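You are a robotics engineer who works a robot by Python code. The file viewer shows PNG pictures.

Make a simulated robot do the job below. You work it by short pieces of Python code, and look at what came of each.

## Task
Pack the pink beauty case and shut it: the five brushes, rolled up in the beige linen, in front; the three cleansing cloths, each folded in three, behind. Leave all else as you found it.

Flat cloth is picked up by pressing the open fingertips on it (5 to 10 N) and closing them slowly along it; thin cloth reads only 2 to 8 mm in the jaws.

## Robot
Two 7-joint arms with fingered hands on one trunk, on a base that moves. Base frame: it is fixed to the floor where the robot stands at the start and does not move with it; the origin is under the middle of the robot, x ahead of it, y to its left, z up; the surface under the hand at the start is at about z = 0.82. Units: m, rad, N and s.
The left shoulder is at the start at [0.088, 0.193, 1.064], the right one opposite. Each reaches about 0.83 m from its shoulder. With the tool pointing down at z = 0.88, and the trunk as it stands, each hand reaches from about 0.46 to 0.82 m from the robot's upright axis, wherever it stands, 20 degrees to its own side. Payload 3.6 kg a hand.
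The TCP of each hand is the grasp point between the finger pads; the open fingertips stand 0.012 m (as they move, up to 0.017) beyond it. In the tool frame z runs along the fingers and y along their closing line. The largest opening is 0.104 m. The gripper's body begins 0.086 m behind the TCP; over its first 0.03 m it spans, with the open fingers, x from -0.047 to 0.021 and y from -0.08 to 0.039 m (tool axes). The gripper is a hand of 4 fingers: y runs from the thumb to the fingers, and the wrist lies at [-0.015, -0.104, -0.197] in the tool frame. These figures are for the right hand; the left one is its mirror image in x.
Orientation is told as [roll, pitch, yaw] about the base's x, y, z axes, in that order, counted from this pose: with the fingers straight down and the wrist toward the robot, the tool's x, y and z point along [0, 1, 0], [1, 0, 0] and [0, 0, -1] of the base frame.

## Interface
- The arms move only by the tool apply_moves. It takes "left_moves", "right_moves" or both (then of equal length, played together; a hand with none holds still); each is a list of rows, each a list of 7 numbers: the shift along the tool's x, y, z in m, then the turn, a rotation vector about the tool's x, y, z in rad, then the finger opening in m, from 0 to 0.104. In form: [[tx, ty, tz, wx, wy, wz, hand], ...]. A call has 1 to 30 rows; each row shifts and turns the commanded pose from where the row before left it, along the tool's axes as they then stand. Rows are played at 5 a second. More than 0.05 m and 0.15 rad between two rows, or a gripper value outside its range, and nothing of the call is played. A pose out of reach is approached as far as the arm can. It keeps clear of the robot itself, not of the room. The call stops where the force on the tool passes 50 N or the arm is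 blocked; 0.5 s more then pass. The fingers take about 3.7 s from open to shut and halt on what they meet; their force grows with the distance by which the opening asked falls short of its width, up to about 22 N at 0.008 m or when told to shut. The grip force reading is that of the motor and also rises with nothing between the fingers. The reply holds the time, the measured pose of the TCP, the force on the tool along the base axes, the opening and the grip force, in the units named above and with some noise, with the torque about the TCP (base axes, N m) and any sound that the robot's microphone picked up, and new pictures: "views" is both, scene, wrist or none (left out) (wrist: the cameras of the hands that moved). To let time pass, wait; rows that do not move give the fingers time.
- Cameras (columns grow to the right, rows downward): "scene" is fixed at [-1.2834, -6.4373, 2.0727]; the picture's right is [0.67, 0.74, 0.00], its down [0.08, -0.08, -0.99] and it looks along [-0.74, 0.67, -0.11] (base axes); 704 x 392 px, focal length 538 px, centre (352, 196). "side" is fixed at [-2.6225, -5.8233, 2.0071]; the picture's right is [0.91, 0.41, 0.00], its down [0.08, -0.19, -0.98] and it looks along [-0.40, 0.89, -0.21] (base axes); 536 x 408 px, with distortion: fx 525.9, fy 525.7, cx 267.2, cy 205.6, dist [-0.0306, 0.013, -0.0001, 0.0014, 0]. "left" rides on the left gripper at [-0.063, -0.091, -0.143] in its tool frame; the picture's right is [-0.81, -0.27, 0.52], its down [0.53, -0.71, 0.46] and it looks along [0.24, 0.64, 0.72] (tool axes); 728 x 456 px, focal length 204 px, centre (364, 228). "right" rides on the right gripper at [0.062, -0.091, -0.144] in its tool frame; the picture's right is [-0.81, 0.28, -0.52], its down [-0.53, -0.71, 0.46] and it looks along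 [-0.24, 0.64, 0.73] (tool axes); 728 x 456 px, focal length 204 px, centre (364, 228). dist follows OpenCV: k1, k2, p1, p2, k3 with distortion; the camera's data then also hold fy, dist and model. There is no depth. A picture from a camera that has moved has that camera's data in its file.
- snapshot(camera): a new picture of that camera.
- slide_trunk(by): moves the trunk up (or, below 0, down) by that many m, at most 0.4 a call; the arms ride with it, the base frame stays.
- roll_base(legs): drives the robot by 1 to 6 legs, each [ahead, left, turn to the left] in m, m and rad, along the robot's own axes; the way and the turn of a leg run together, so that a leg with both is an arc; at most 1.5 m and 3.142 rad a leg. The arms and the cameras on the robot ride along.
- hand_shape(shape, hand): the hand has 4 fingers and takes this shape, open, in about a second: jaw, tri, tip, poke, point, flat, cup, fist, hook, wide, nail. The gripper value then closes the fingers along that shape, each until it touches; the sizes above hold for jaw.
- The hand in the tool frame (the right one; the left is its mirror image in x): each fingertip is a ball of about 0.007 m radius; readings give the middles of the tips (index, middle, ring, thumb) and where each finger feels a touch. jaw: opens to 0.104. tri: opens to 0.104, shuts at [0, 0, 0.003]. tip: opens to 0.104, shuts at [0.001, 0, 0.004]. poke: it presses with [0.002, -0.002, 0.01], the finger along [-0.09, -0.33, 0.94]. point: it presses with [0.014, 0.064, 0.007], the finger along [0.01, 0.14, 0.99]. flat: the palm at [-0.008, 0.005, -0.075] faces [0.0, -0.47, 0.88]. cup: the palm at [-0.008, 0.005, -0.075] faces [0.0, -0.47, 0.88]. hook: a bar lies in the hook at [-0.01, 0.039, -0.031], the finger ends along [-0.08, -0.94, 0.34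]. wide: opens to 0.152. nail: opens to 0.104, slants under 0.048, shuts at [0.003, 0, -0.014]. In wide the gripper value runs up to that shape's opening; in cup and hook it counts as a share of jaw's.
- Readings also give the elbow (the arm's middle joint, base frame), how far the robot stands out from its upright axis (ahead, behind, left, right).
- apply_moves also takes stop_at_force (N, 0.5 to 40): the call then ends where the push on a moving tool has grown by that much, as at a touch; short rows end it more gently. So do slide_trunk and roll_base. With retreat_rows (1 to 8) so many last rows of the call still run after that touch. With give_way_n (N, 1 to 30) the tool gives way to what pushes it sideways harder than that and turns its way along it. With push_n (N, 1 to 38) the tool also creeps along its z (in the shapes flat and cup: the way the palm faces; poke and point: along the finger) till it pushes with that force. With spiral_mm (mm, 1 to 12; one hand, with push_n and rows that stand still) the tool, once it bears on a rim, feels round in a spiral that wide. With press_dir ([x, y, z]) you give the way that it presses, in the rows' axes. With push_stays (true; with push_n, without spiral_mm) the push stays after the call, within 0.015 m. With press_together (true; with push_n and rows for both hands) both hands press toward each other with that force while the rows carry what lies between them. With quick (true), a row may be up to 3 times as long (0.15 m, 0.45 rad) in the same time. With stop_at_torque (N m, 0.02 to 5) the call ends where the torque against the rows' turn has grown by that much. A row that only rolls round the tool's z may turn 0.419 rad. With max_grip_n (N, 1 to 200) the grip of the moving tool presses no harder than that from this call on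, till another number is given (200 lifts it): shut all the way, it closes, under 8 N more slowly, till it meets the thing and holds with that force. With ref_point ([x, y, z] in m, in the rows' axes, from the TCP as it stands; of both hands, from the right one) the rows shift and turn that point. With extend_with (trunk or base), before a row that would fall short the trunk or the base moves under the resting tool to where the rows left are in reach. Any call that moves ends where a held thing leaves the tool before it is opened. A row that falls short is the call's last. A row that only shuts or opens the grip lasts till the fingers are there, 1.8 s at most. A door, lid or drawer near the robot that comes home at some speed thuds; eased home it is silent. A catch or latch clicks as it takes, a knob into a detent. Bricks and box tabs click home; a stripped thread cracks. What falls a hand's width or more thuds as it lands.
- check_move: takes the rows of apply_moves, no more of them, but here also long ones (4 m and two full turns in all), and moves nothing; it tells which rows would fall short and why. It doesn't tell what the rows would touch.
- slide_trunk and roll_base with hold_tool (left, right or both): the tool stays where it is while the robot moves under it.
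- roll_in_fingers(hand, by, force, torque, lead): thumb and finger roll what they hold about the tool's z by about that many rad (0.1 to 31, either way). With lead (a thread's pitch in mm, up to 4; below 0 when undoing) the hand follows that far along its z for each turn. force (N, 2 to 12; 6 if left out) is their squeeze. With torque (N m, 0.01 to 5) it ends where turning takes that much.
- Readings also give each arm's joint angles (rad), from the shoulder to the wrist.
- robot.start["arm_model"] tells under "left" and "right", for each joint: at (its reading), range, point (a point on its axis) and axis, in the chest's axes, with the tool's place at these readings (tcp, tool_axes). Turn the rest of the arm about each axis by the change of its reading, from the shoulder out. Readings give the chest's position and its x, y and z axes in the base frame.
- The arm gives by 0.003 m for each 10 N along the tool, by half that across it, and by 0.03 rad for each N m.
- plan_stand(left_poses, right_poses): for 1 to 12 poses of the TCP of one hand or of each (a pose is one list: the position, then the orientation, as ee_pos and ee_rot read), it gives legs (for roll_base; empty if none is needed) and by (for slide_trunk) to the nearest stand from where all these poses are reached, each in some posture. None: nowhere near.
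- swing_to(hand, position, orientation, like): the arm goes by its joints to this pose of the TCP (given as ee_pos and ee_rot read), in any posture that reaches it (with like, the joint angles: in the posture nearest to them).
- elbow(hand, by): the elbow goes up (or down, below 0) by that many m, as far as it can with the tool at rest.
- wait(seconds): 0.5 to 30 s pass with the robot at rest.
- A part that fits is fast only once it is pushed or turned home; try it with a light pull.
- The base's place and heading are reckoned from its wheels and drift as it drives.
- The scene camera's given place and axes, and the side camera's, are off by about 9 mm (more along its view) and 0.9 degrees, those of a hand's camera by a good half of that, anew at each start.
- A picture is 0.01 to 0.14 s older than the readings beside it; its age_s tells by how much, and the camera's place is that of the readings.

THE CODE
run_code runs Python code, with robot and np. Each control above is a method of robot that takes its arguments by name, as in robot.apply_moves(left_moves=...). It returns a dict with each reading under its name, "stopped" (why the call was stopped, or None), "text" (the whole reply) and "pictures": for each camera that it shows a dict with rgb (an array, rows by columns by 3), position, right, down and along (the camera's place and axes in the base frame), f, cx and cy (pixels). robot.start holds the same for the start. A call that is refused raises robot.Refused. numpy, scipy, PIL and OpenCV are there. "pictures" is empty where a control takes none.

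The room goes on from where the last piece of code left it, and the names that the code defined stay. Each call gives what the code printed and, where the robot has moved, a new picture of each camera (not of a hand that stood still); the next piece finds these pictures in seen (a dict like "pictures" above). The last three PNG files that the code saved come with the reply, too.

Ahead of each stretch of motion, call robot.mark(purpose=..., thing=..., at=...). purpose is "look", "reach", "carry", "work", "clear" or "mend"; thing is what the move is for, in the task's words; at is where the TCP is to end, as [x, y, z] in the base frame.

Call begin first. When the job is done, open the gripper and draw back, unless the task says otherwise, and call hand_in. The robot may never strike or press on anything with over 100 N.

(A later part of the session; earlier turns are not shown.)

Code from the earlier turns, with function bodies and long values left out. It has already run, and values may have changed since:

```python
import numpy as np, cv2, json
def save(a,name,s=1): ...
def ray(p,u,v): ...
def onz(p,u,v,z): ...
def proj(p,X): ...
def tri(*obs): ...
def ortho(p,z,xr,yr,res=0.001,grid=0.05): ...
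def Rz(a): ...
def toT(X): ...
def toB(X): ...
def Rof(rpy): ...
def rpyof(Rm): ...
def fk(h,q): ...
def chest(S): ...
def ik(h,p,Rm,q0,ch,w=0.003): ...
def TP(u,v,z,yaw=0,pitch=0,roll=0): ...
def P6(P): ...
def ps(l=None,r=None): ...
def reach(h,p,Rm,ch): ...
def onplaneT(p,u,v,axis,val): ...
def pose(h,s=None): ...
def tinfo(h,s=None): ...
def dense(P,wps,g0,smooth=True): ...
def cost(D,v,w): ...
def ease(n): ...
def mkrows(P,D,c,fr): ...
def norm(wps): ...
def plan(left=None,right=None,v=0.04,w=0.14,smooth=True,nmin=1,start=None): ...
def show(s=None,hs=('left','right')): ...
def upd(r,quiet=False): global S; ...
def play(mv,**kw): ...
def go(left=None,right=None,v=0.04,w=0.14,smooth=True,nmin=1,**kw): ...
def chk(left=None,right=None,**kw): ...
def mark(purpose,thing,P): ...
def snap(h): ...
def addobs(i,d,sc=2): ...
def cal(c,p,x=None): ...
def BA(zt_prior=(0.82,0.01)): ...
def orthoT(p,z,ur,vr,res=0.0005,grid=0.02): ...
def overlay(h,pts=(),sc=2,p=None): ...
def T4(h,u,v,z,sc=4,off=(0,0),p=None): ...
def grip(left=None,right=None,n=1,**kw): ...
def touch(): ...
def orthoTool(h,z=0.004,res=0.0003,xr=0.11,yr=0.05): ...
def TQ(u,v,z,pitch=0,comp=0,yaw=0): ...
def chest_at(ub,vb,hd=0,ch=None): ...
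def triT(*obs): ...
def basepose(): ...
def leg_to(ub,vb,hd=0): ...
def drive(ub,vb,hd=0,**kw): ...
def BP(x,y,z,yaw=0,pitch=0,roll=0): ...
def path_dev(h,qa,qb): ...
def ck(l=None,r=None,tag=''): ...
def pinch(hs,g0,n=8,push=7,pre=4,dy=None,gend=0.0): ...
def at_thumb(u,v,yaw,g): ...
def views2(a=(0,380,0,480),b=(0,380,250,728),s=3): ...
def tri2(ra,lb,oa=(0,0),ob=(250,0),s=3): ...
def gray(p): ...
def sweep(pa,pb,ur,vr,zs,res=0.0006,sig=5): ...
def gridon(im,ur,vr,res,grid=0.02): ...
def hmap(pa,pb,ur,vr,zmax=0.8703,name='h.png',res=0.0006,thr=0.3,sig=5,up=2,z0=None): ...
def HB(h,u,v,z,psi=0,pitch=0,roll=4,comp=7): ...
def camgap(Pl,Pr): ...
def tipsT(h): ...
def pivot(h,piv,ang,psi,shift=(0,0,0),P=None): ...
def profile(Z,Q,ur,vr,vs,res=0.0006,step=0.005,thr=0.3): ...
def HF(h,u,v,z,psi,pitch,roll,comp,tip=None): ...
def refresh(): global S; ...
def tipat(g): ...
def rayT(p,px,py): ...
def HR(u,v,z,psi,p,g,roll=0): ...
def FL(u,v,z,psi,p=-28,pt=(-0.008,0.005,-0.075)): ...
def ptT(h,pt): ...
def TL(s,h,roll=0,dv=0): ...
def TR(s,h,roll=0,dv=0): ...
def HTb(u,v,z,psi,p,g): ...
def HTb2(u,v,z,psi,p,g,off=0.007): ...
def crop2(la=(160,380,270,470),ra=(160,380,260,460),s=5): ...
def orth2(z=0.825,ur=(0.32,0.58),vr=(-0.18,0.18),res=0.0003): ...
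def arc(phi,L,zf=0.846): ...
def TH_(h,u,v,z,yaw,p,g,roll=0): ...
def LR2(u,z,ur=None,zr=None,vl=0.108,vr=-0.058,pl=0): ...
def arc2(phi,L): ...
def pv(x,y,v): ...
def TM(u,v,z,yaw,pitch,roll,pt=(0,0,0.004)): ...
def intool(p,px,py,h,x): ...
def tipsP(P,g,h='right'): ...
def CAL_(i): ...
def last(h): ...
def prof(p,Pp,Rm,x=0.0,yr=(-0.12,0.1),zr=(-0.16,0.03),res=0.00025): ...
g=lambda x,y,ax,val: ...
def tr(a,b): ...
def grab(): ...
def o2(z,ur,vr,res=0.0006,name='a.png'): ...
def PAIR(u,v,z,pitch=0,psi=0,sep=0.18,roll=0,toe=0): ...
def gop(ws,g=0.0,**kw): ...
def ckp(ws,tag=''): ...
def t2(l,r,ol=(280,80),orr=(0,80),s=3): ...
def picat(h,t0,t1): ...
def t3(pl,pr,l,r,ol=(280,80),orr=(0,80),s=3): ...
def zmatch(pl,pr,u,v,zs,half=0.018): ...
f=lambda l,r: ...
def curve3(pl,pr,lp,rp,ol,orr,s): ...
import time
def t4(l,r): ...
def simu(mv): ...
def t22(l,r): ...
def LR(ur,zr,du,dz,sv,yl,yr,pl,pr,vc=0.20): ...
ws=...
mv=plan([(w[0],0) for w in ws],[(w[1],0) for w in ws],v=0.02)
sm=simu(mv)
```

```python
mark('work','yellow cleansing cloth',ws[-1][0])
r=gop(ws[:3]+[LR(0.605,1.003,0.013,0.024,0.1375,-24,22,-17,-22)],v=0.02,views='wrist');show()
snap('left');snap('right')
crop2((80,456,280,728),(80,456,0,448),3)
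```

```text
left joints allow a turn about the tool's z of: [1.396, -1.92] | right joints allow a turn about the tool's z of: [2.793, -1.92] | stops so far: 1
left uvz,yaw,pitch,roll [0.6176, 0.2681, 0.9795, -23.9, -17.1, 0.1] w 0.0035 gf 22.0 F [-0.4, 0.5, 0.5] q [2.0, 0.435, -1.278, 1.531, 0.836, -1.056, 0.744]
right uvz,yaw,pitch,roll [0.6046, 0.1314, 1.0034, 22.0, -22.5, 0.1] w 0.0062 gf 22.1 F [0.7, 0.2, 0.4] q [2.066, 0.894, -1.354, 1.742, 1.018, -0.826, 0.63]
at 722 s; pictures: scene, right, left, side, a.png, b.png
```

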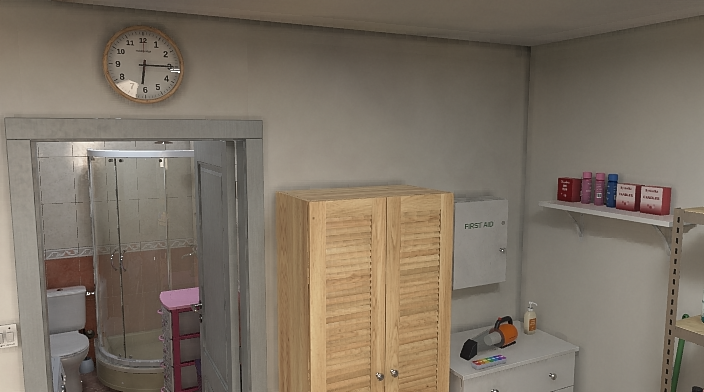

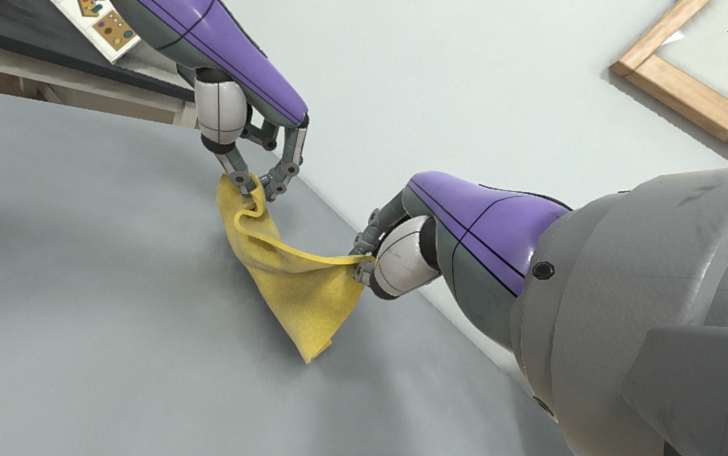

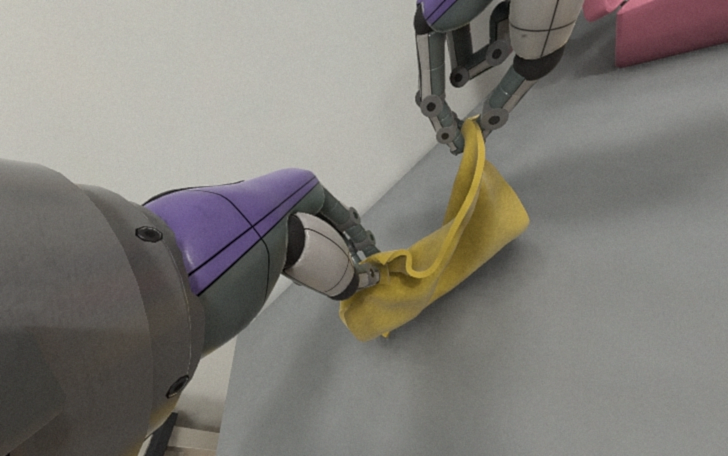

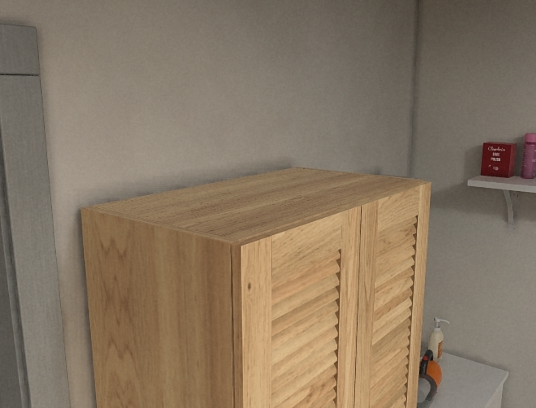

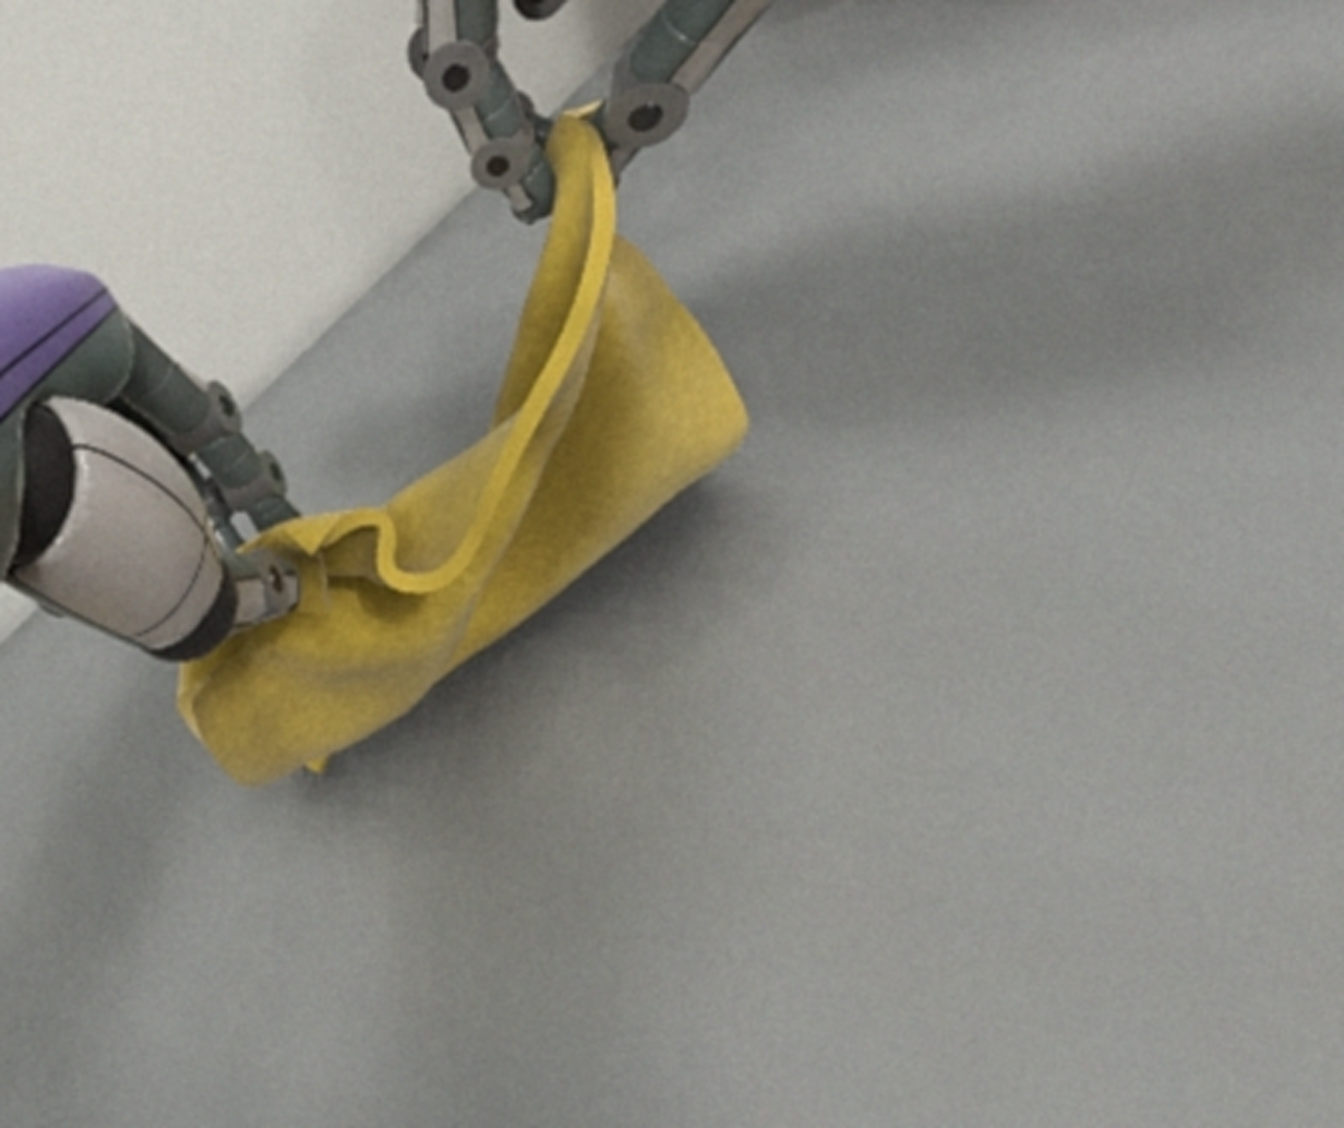

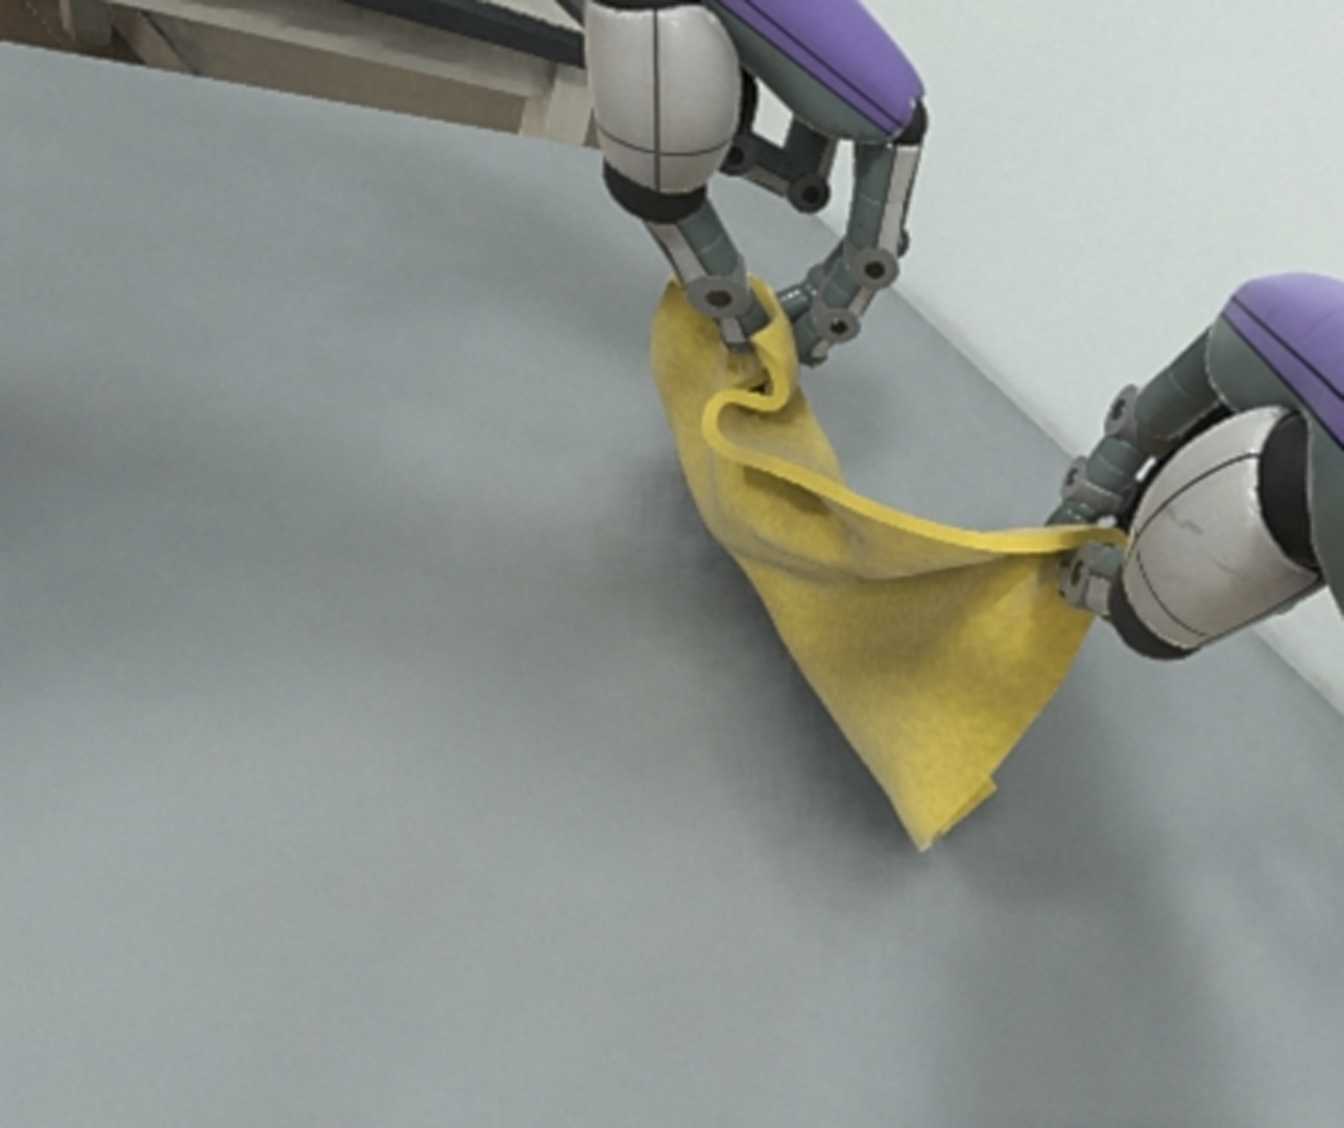

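```python
r=gop(ws[3:],v=0.022,views='wrist');show()
snap('left');snap('right')
save(last('left')['rgb'],'a.png',2);save(last('right')['rgb'],'b.png',2)
o2(0.824,(0.38,0.74),(0.02,0.38),name='c.png')
```

```text
left joints allow a turn about the tool's z of: [3.142, -2.618] | right joints allow a turn about the tool's z of: [2.094, -0.349] | stops so far: 1
left uvz,yaw,pitch,roll [0.4708, 0.2762, 0.8395, -37.1, -1.3, -0.4] w 0.0035 gf 22.1 F [-0.7, 0.6, 0.3] q [1.803, 0.597, -1.4, 1.913, 0.887, -1.112, 0.726]
right uvz,yaw,pitch,roll [0.4395, 0.1226, 0.8459, 27.9, -25.5, 0.2] w 0.0062 gf 22.4 F [0.3, 0.3, 0.5] q [1.492, 1.272, -1.347, 2.293, 0.218, -0.595, 1.133]
at 725 s; pictures: scene, right, left, side, a.png, b.png, c.png
```

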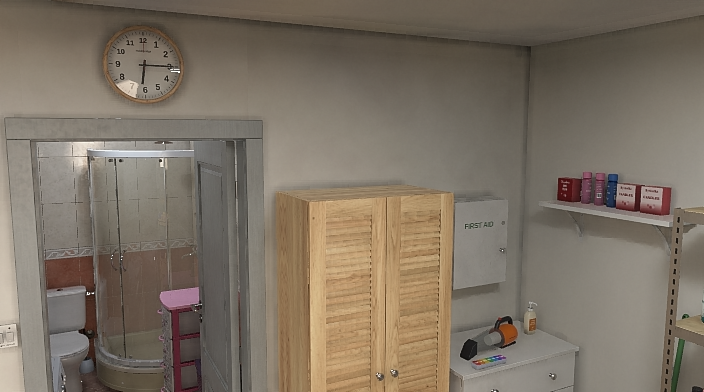

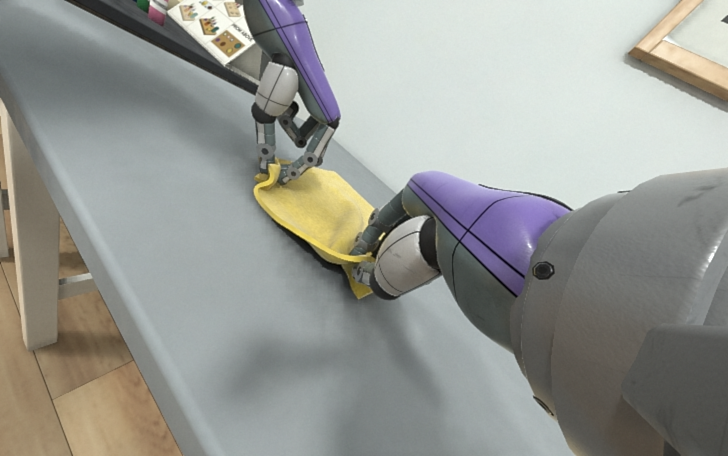

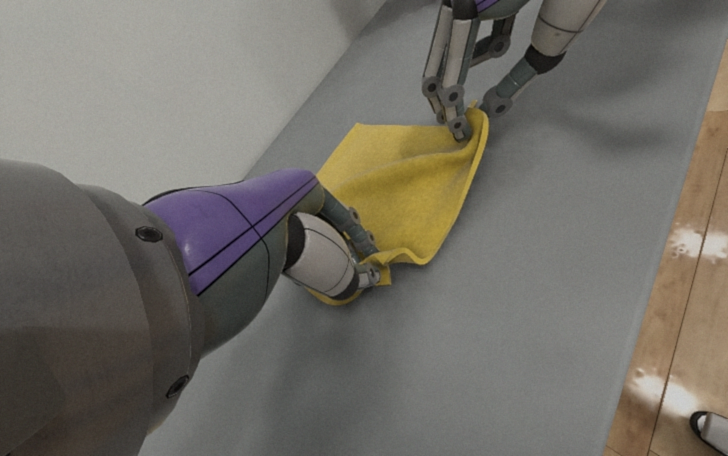

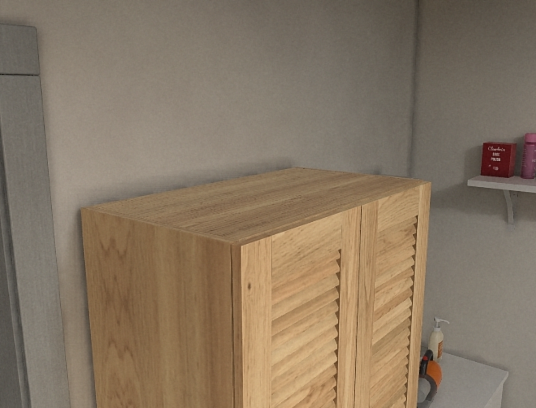

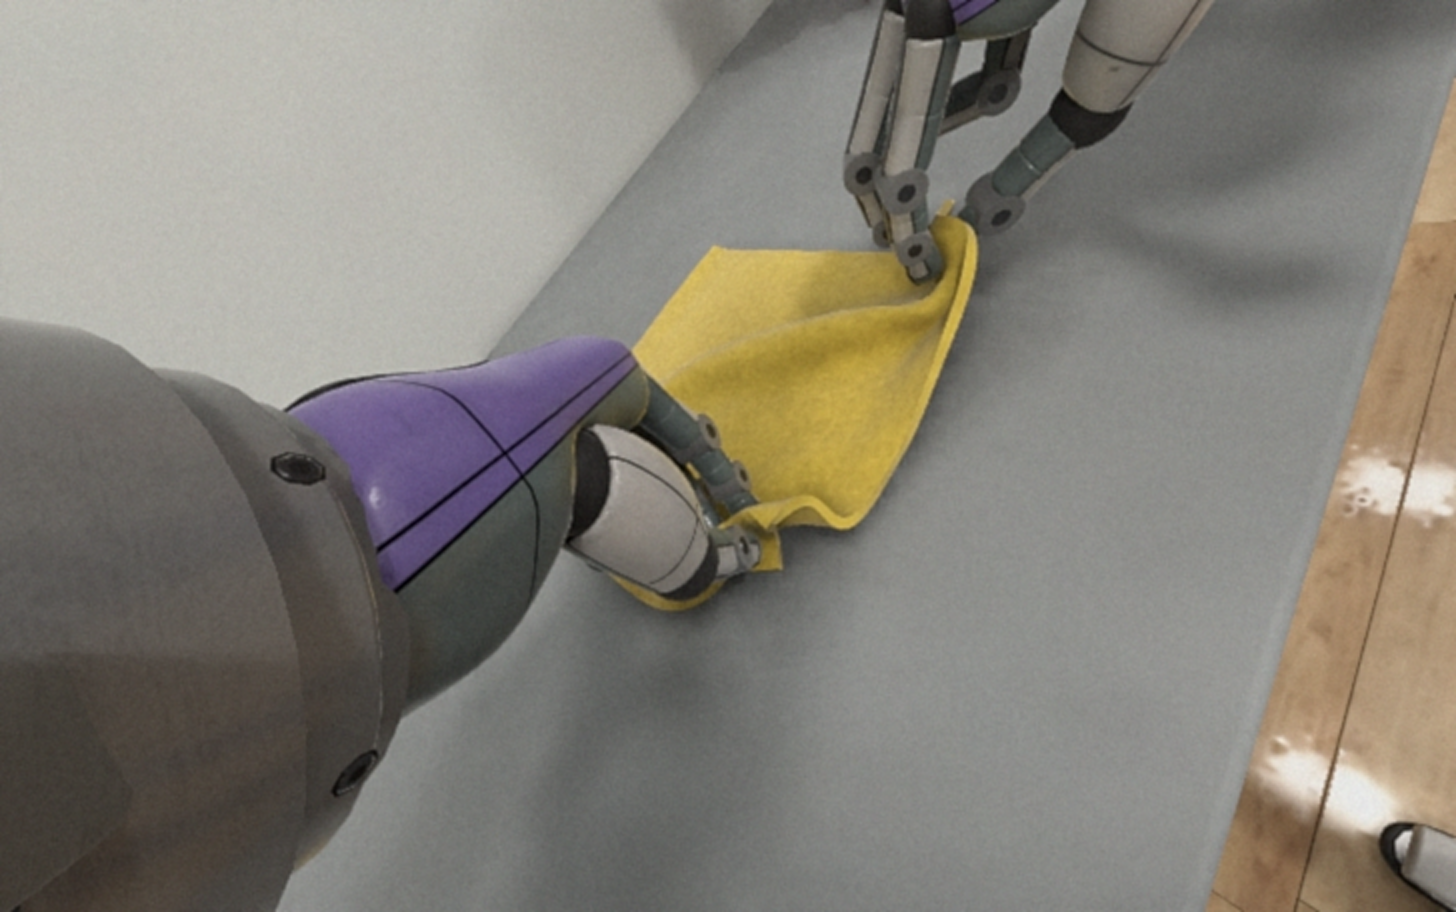

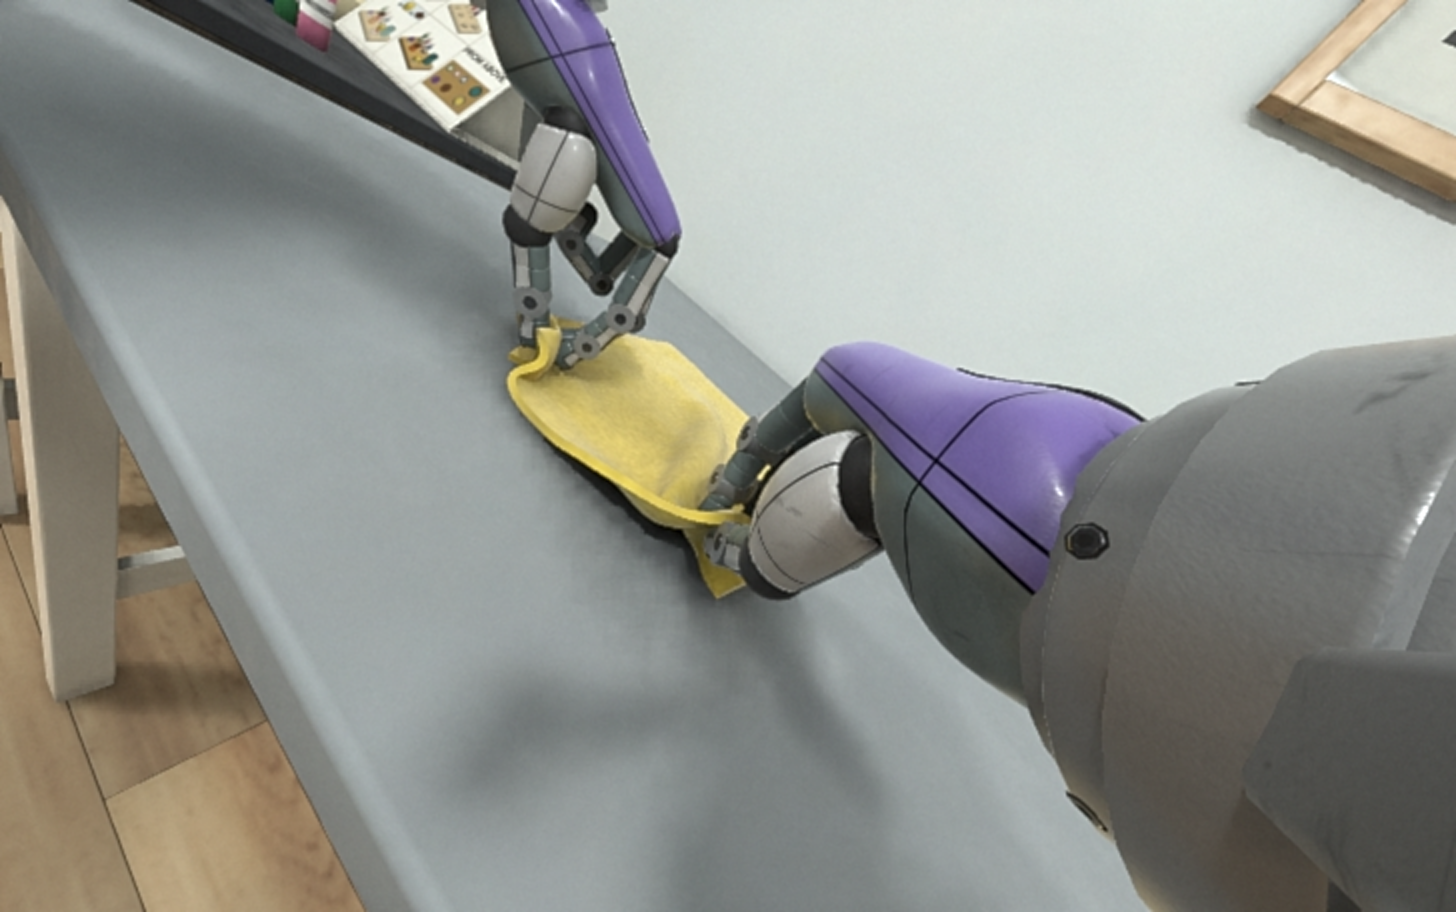

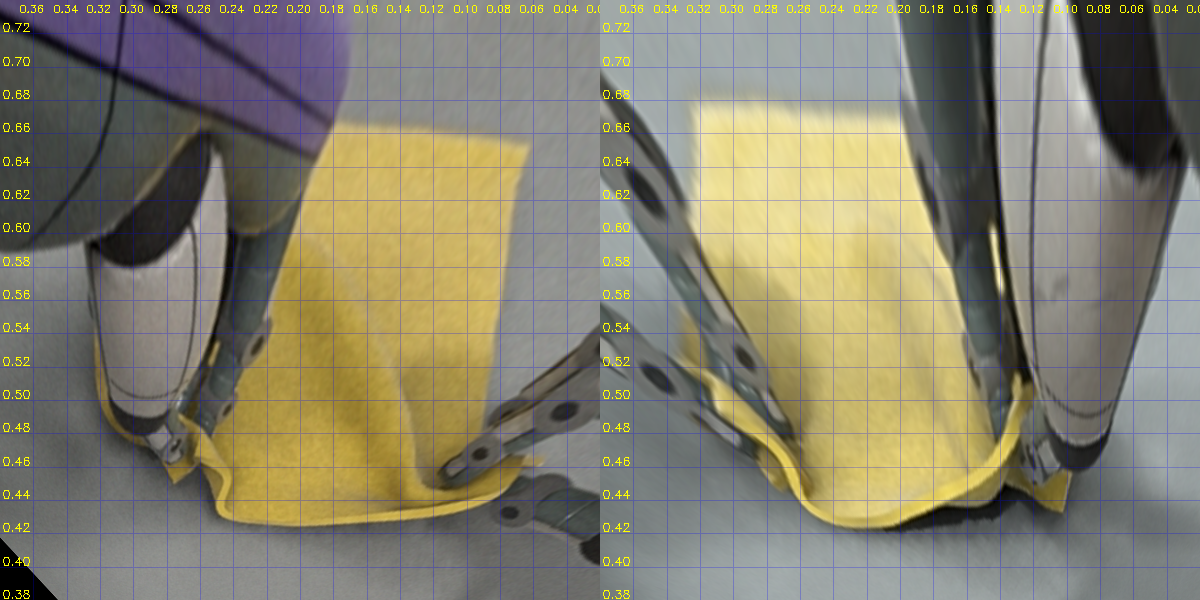

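```python
a=last('left')['rgb'][70:190,410:530];b=last('right')['rgb'][210:330,300:420]
save(a,'a.png',8);save(b,'b.png',8)
print(tipsT('right'))
for z in (0.824,0.835,0.85,0.86):
    print(z,onplaneT(last('left'),945/2,205/2,2,z).round(3),onplaneT(last('right'),716/2,597/2,2,z).round(3))
```

```text
[[0.4435 0.1332 0.8463]
 [0.4511 0.1181 0.8472]
 [0.4234 0.0863 0.9025]
 [0.4386 0.1213 0.845 ]]
0.824 [0.465 0.058 0.824] [0.433 0.103 0.824]
0.835 [0.458 0.074 0.835] [0.419 0.103 0.835]
0.85 [0.448 0.095 0.85 ] [0.4   0.103 0.85 ]
0.86 [0.441 0.11  0.86 ] [0.387 0.104 0.86 ]
at 725 s; pictures: a.png, b.png
```

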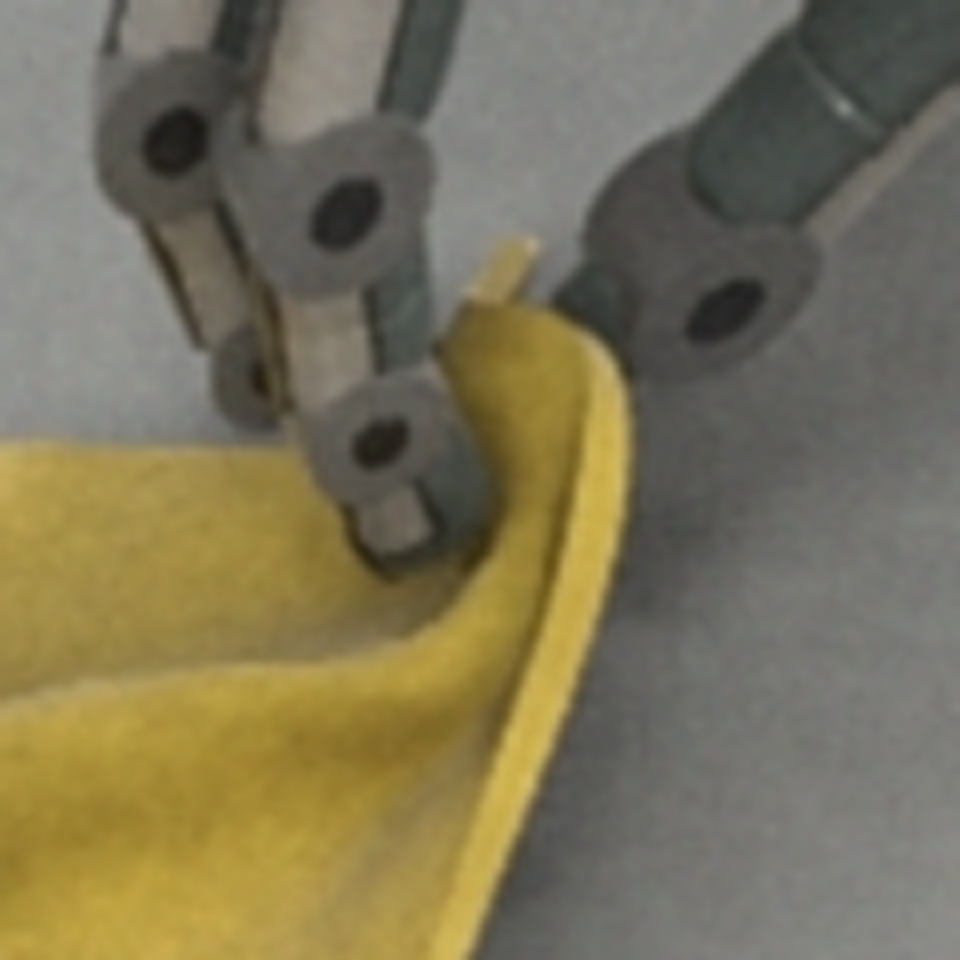

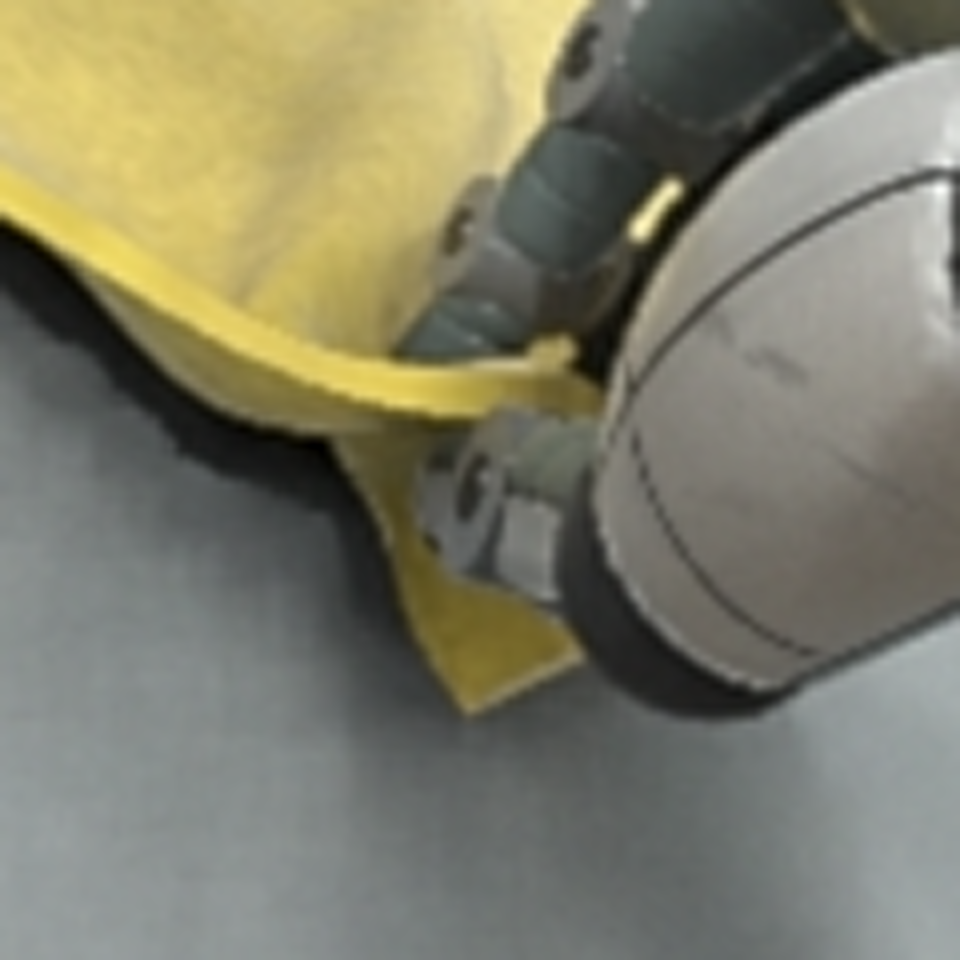

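```python
mark('work','yellow cleansing cloth',TP(0.46,0.285,0.835))
rows=[[0,0,0.002,0,0,0,0.0]]+[[0,-0.018/6,0,0,0,0,float(g)] for g in np.linspace(0.0,0.046,7)[1:]]
r=play({'left_moves':rows},push_n=2.5,views='none');show(hs=('left',))
Rw=[(TP(0.425,0.112,0.844,26,-25),0),(TP(0.413,0.100,0.840,24,-25),0)]
ck(r=[w[0] for w in Rw])
snap('left');snap('right')
crop2((80,456,280,728),(80,456,0,448),3)
```

```text
left joints allow a turn about the tool's z of: [3.316, -2.443] | stops so far: 1
left uvz,yaw,pitch,roll [0.4565, 0.2875, 0.8375, -37.0, -1.3, -0.4] w 0.0433 gf 0.0 F [-0.9, 0.6, 0.2] q [1.785, 0.648, -1.396, 1.983, 0.871, -1.121, 0.747]
 | every row is in reach
at 727 s; pictures: scene, left, side, a.png, b.png
```

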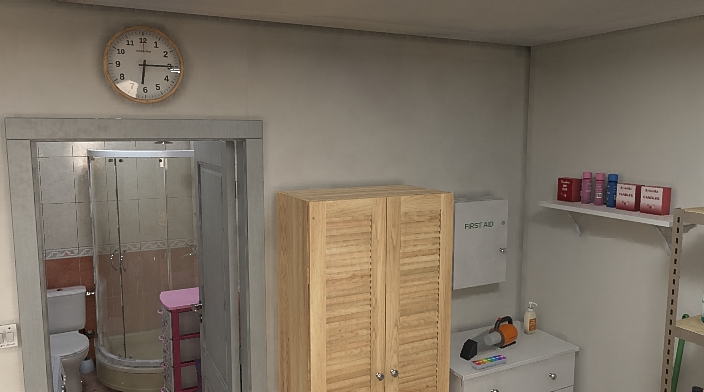

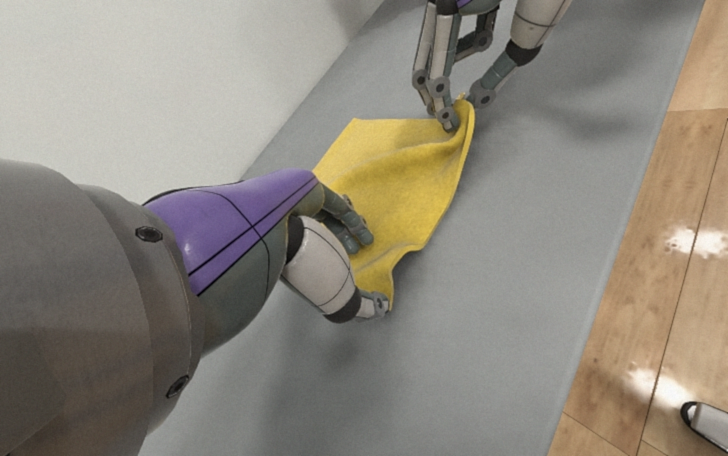

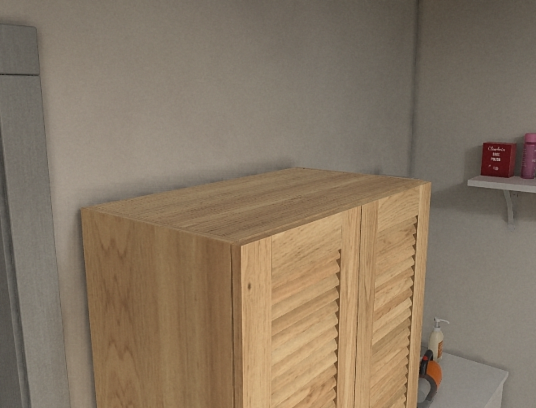

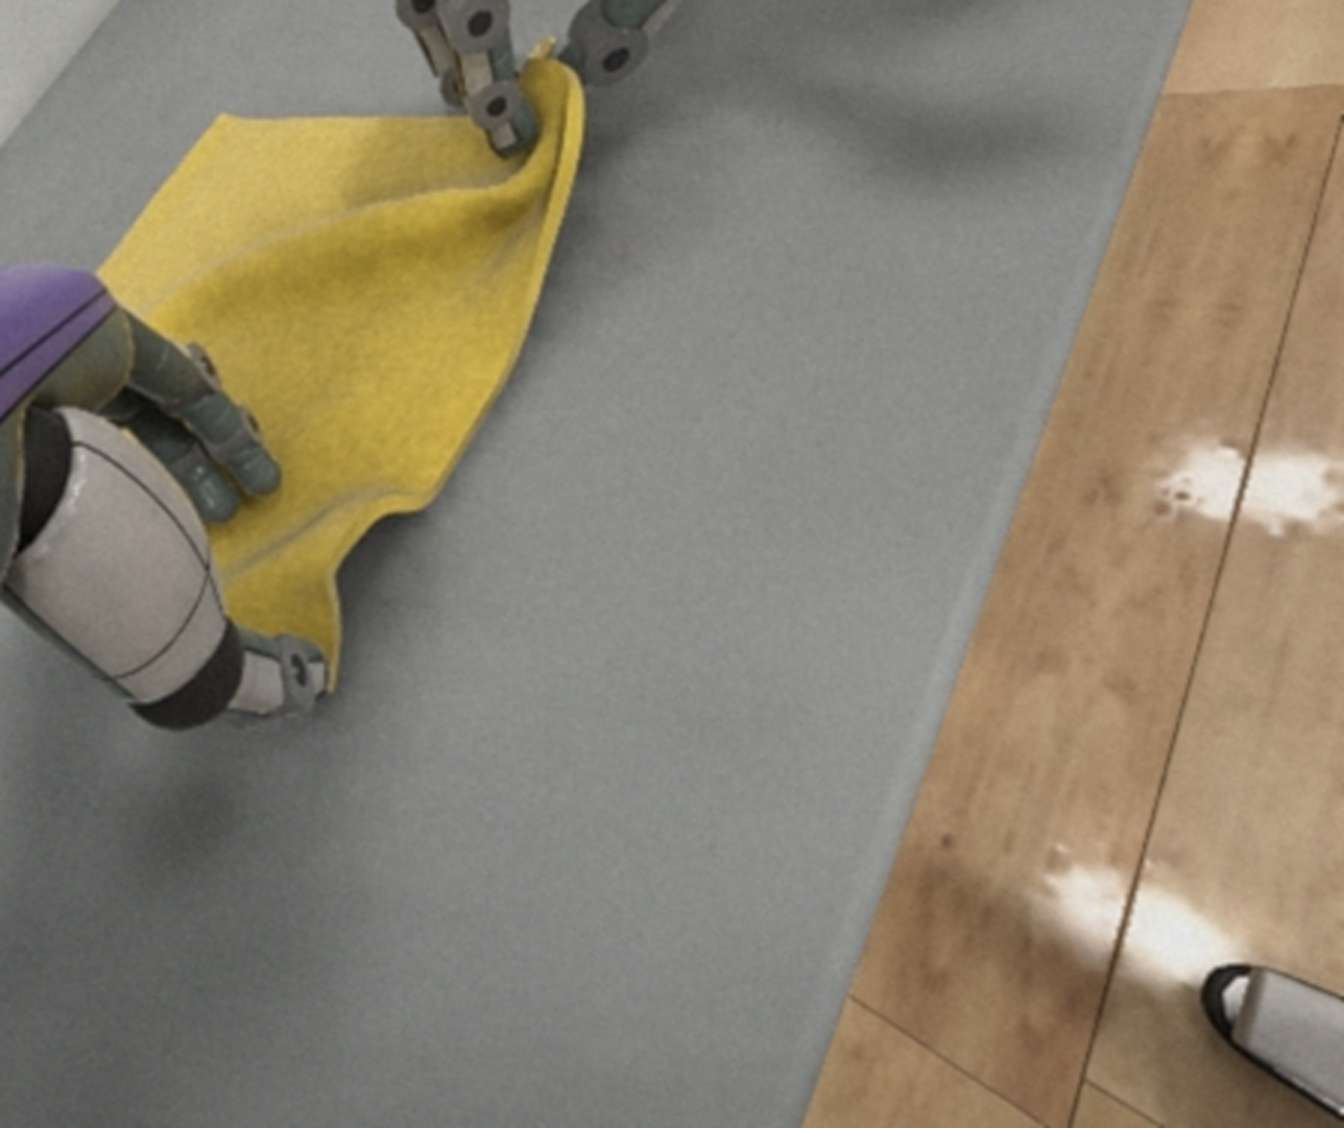

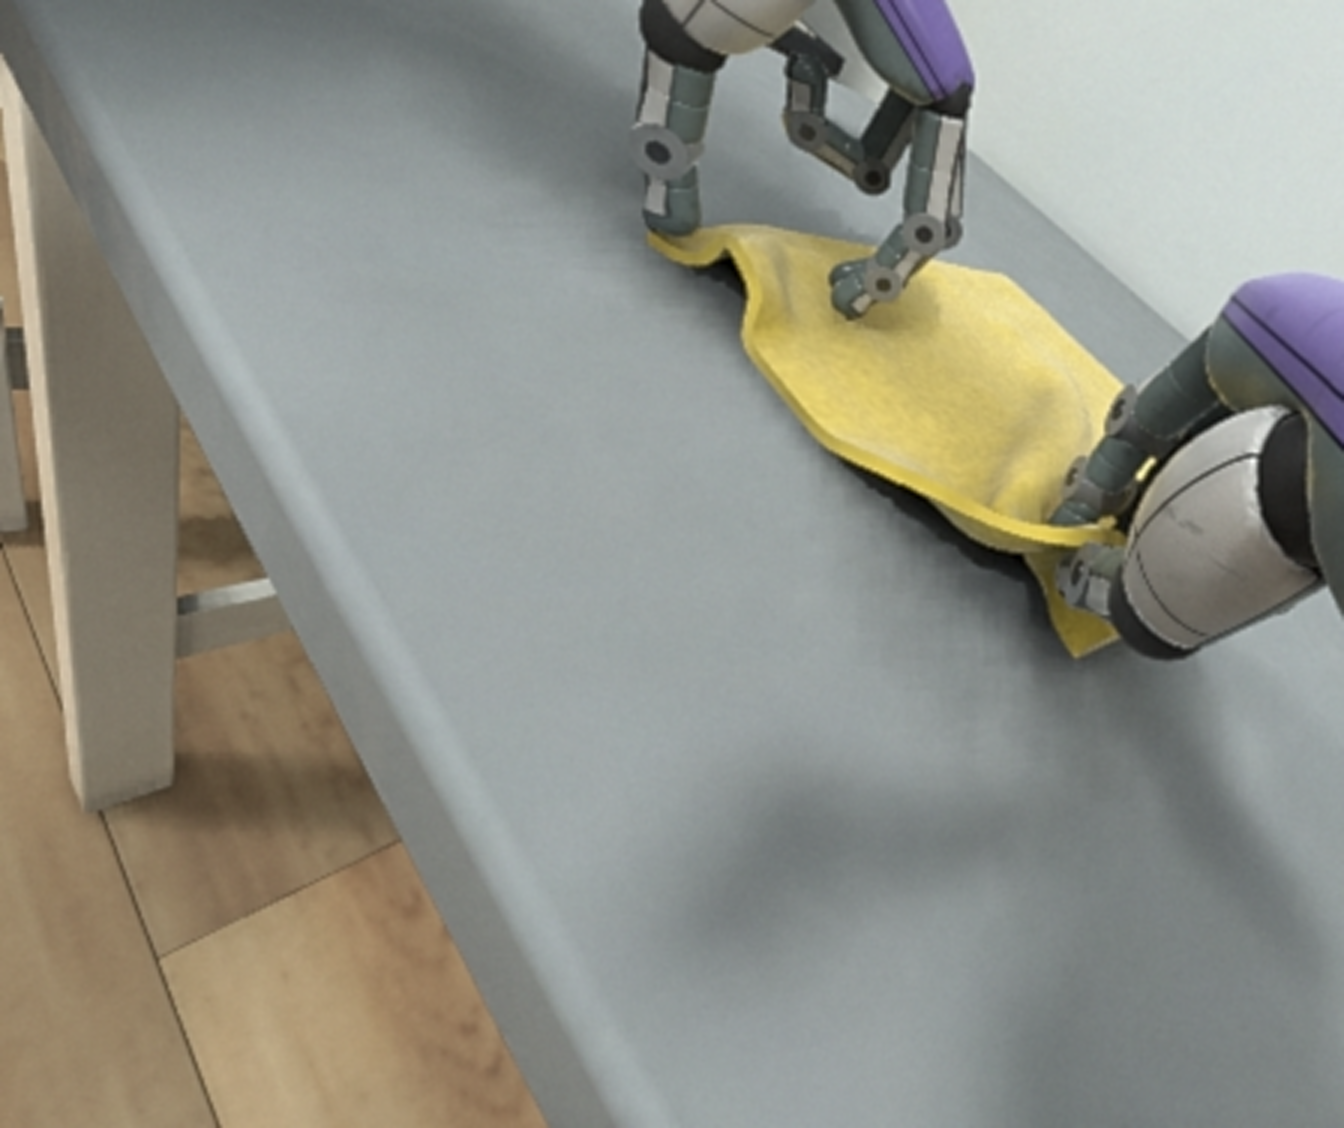

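```python
Lw=[(TP(0.4565,0.2875,0.8335,-37,-1.3),0.046),(TP(0.452,0.291,0.8330,-37,-1.3),0.057)]
mark('work','yellow cleansing cloth',Rw[-1][0])
r=go(left=Lw,right=Rw,v=0.008,views='wrist');show()
crop2((80,456,280,728),(80,456,0,448),3)
o2(0.824,(0.38,0.74),(0.02,0.38),name='c.png')
```

```text
left joints allow a turn about the tool's z of: [3.316, -2.269] | right joints allow a turn about the tool's z of: [1.92, -0.349] | stops so far: 1
left uvz,yaw,pitch,roll [0.4523, 0.2902, 0.8344, -37.1, -1.6, 0.1] w 0.0581 gf 0.0 F [-1.1, -0.9, 2.6] q [1.773, 0.66, -1.4, 2.007, 0.843, -1.122, 0.757]
right uvz,yaw,pitch,roll [0.4132, 0.1005, 0.8399, 24.2, -25.3, -0.3] w 0.0062 gf 21.6 F [0.6, 1.5, 0.1] q [1.388, 1.365, -1.319, 2.381, 0.066, -0.639, 1.267]
at 729 s; pictures: scene, right, left, side, a.png, b.png, c.png
```

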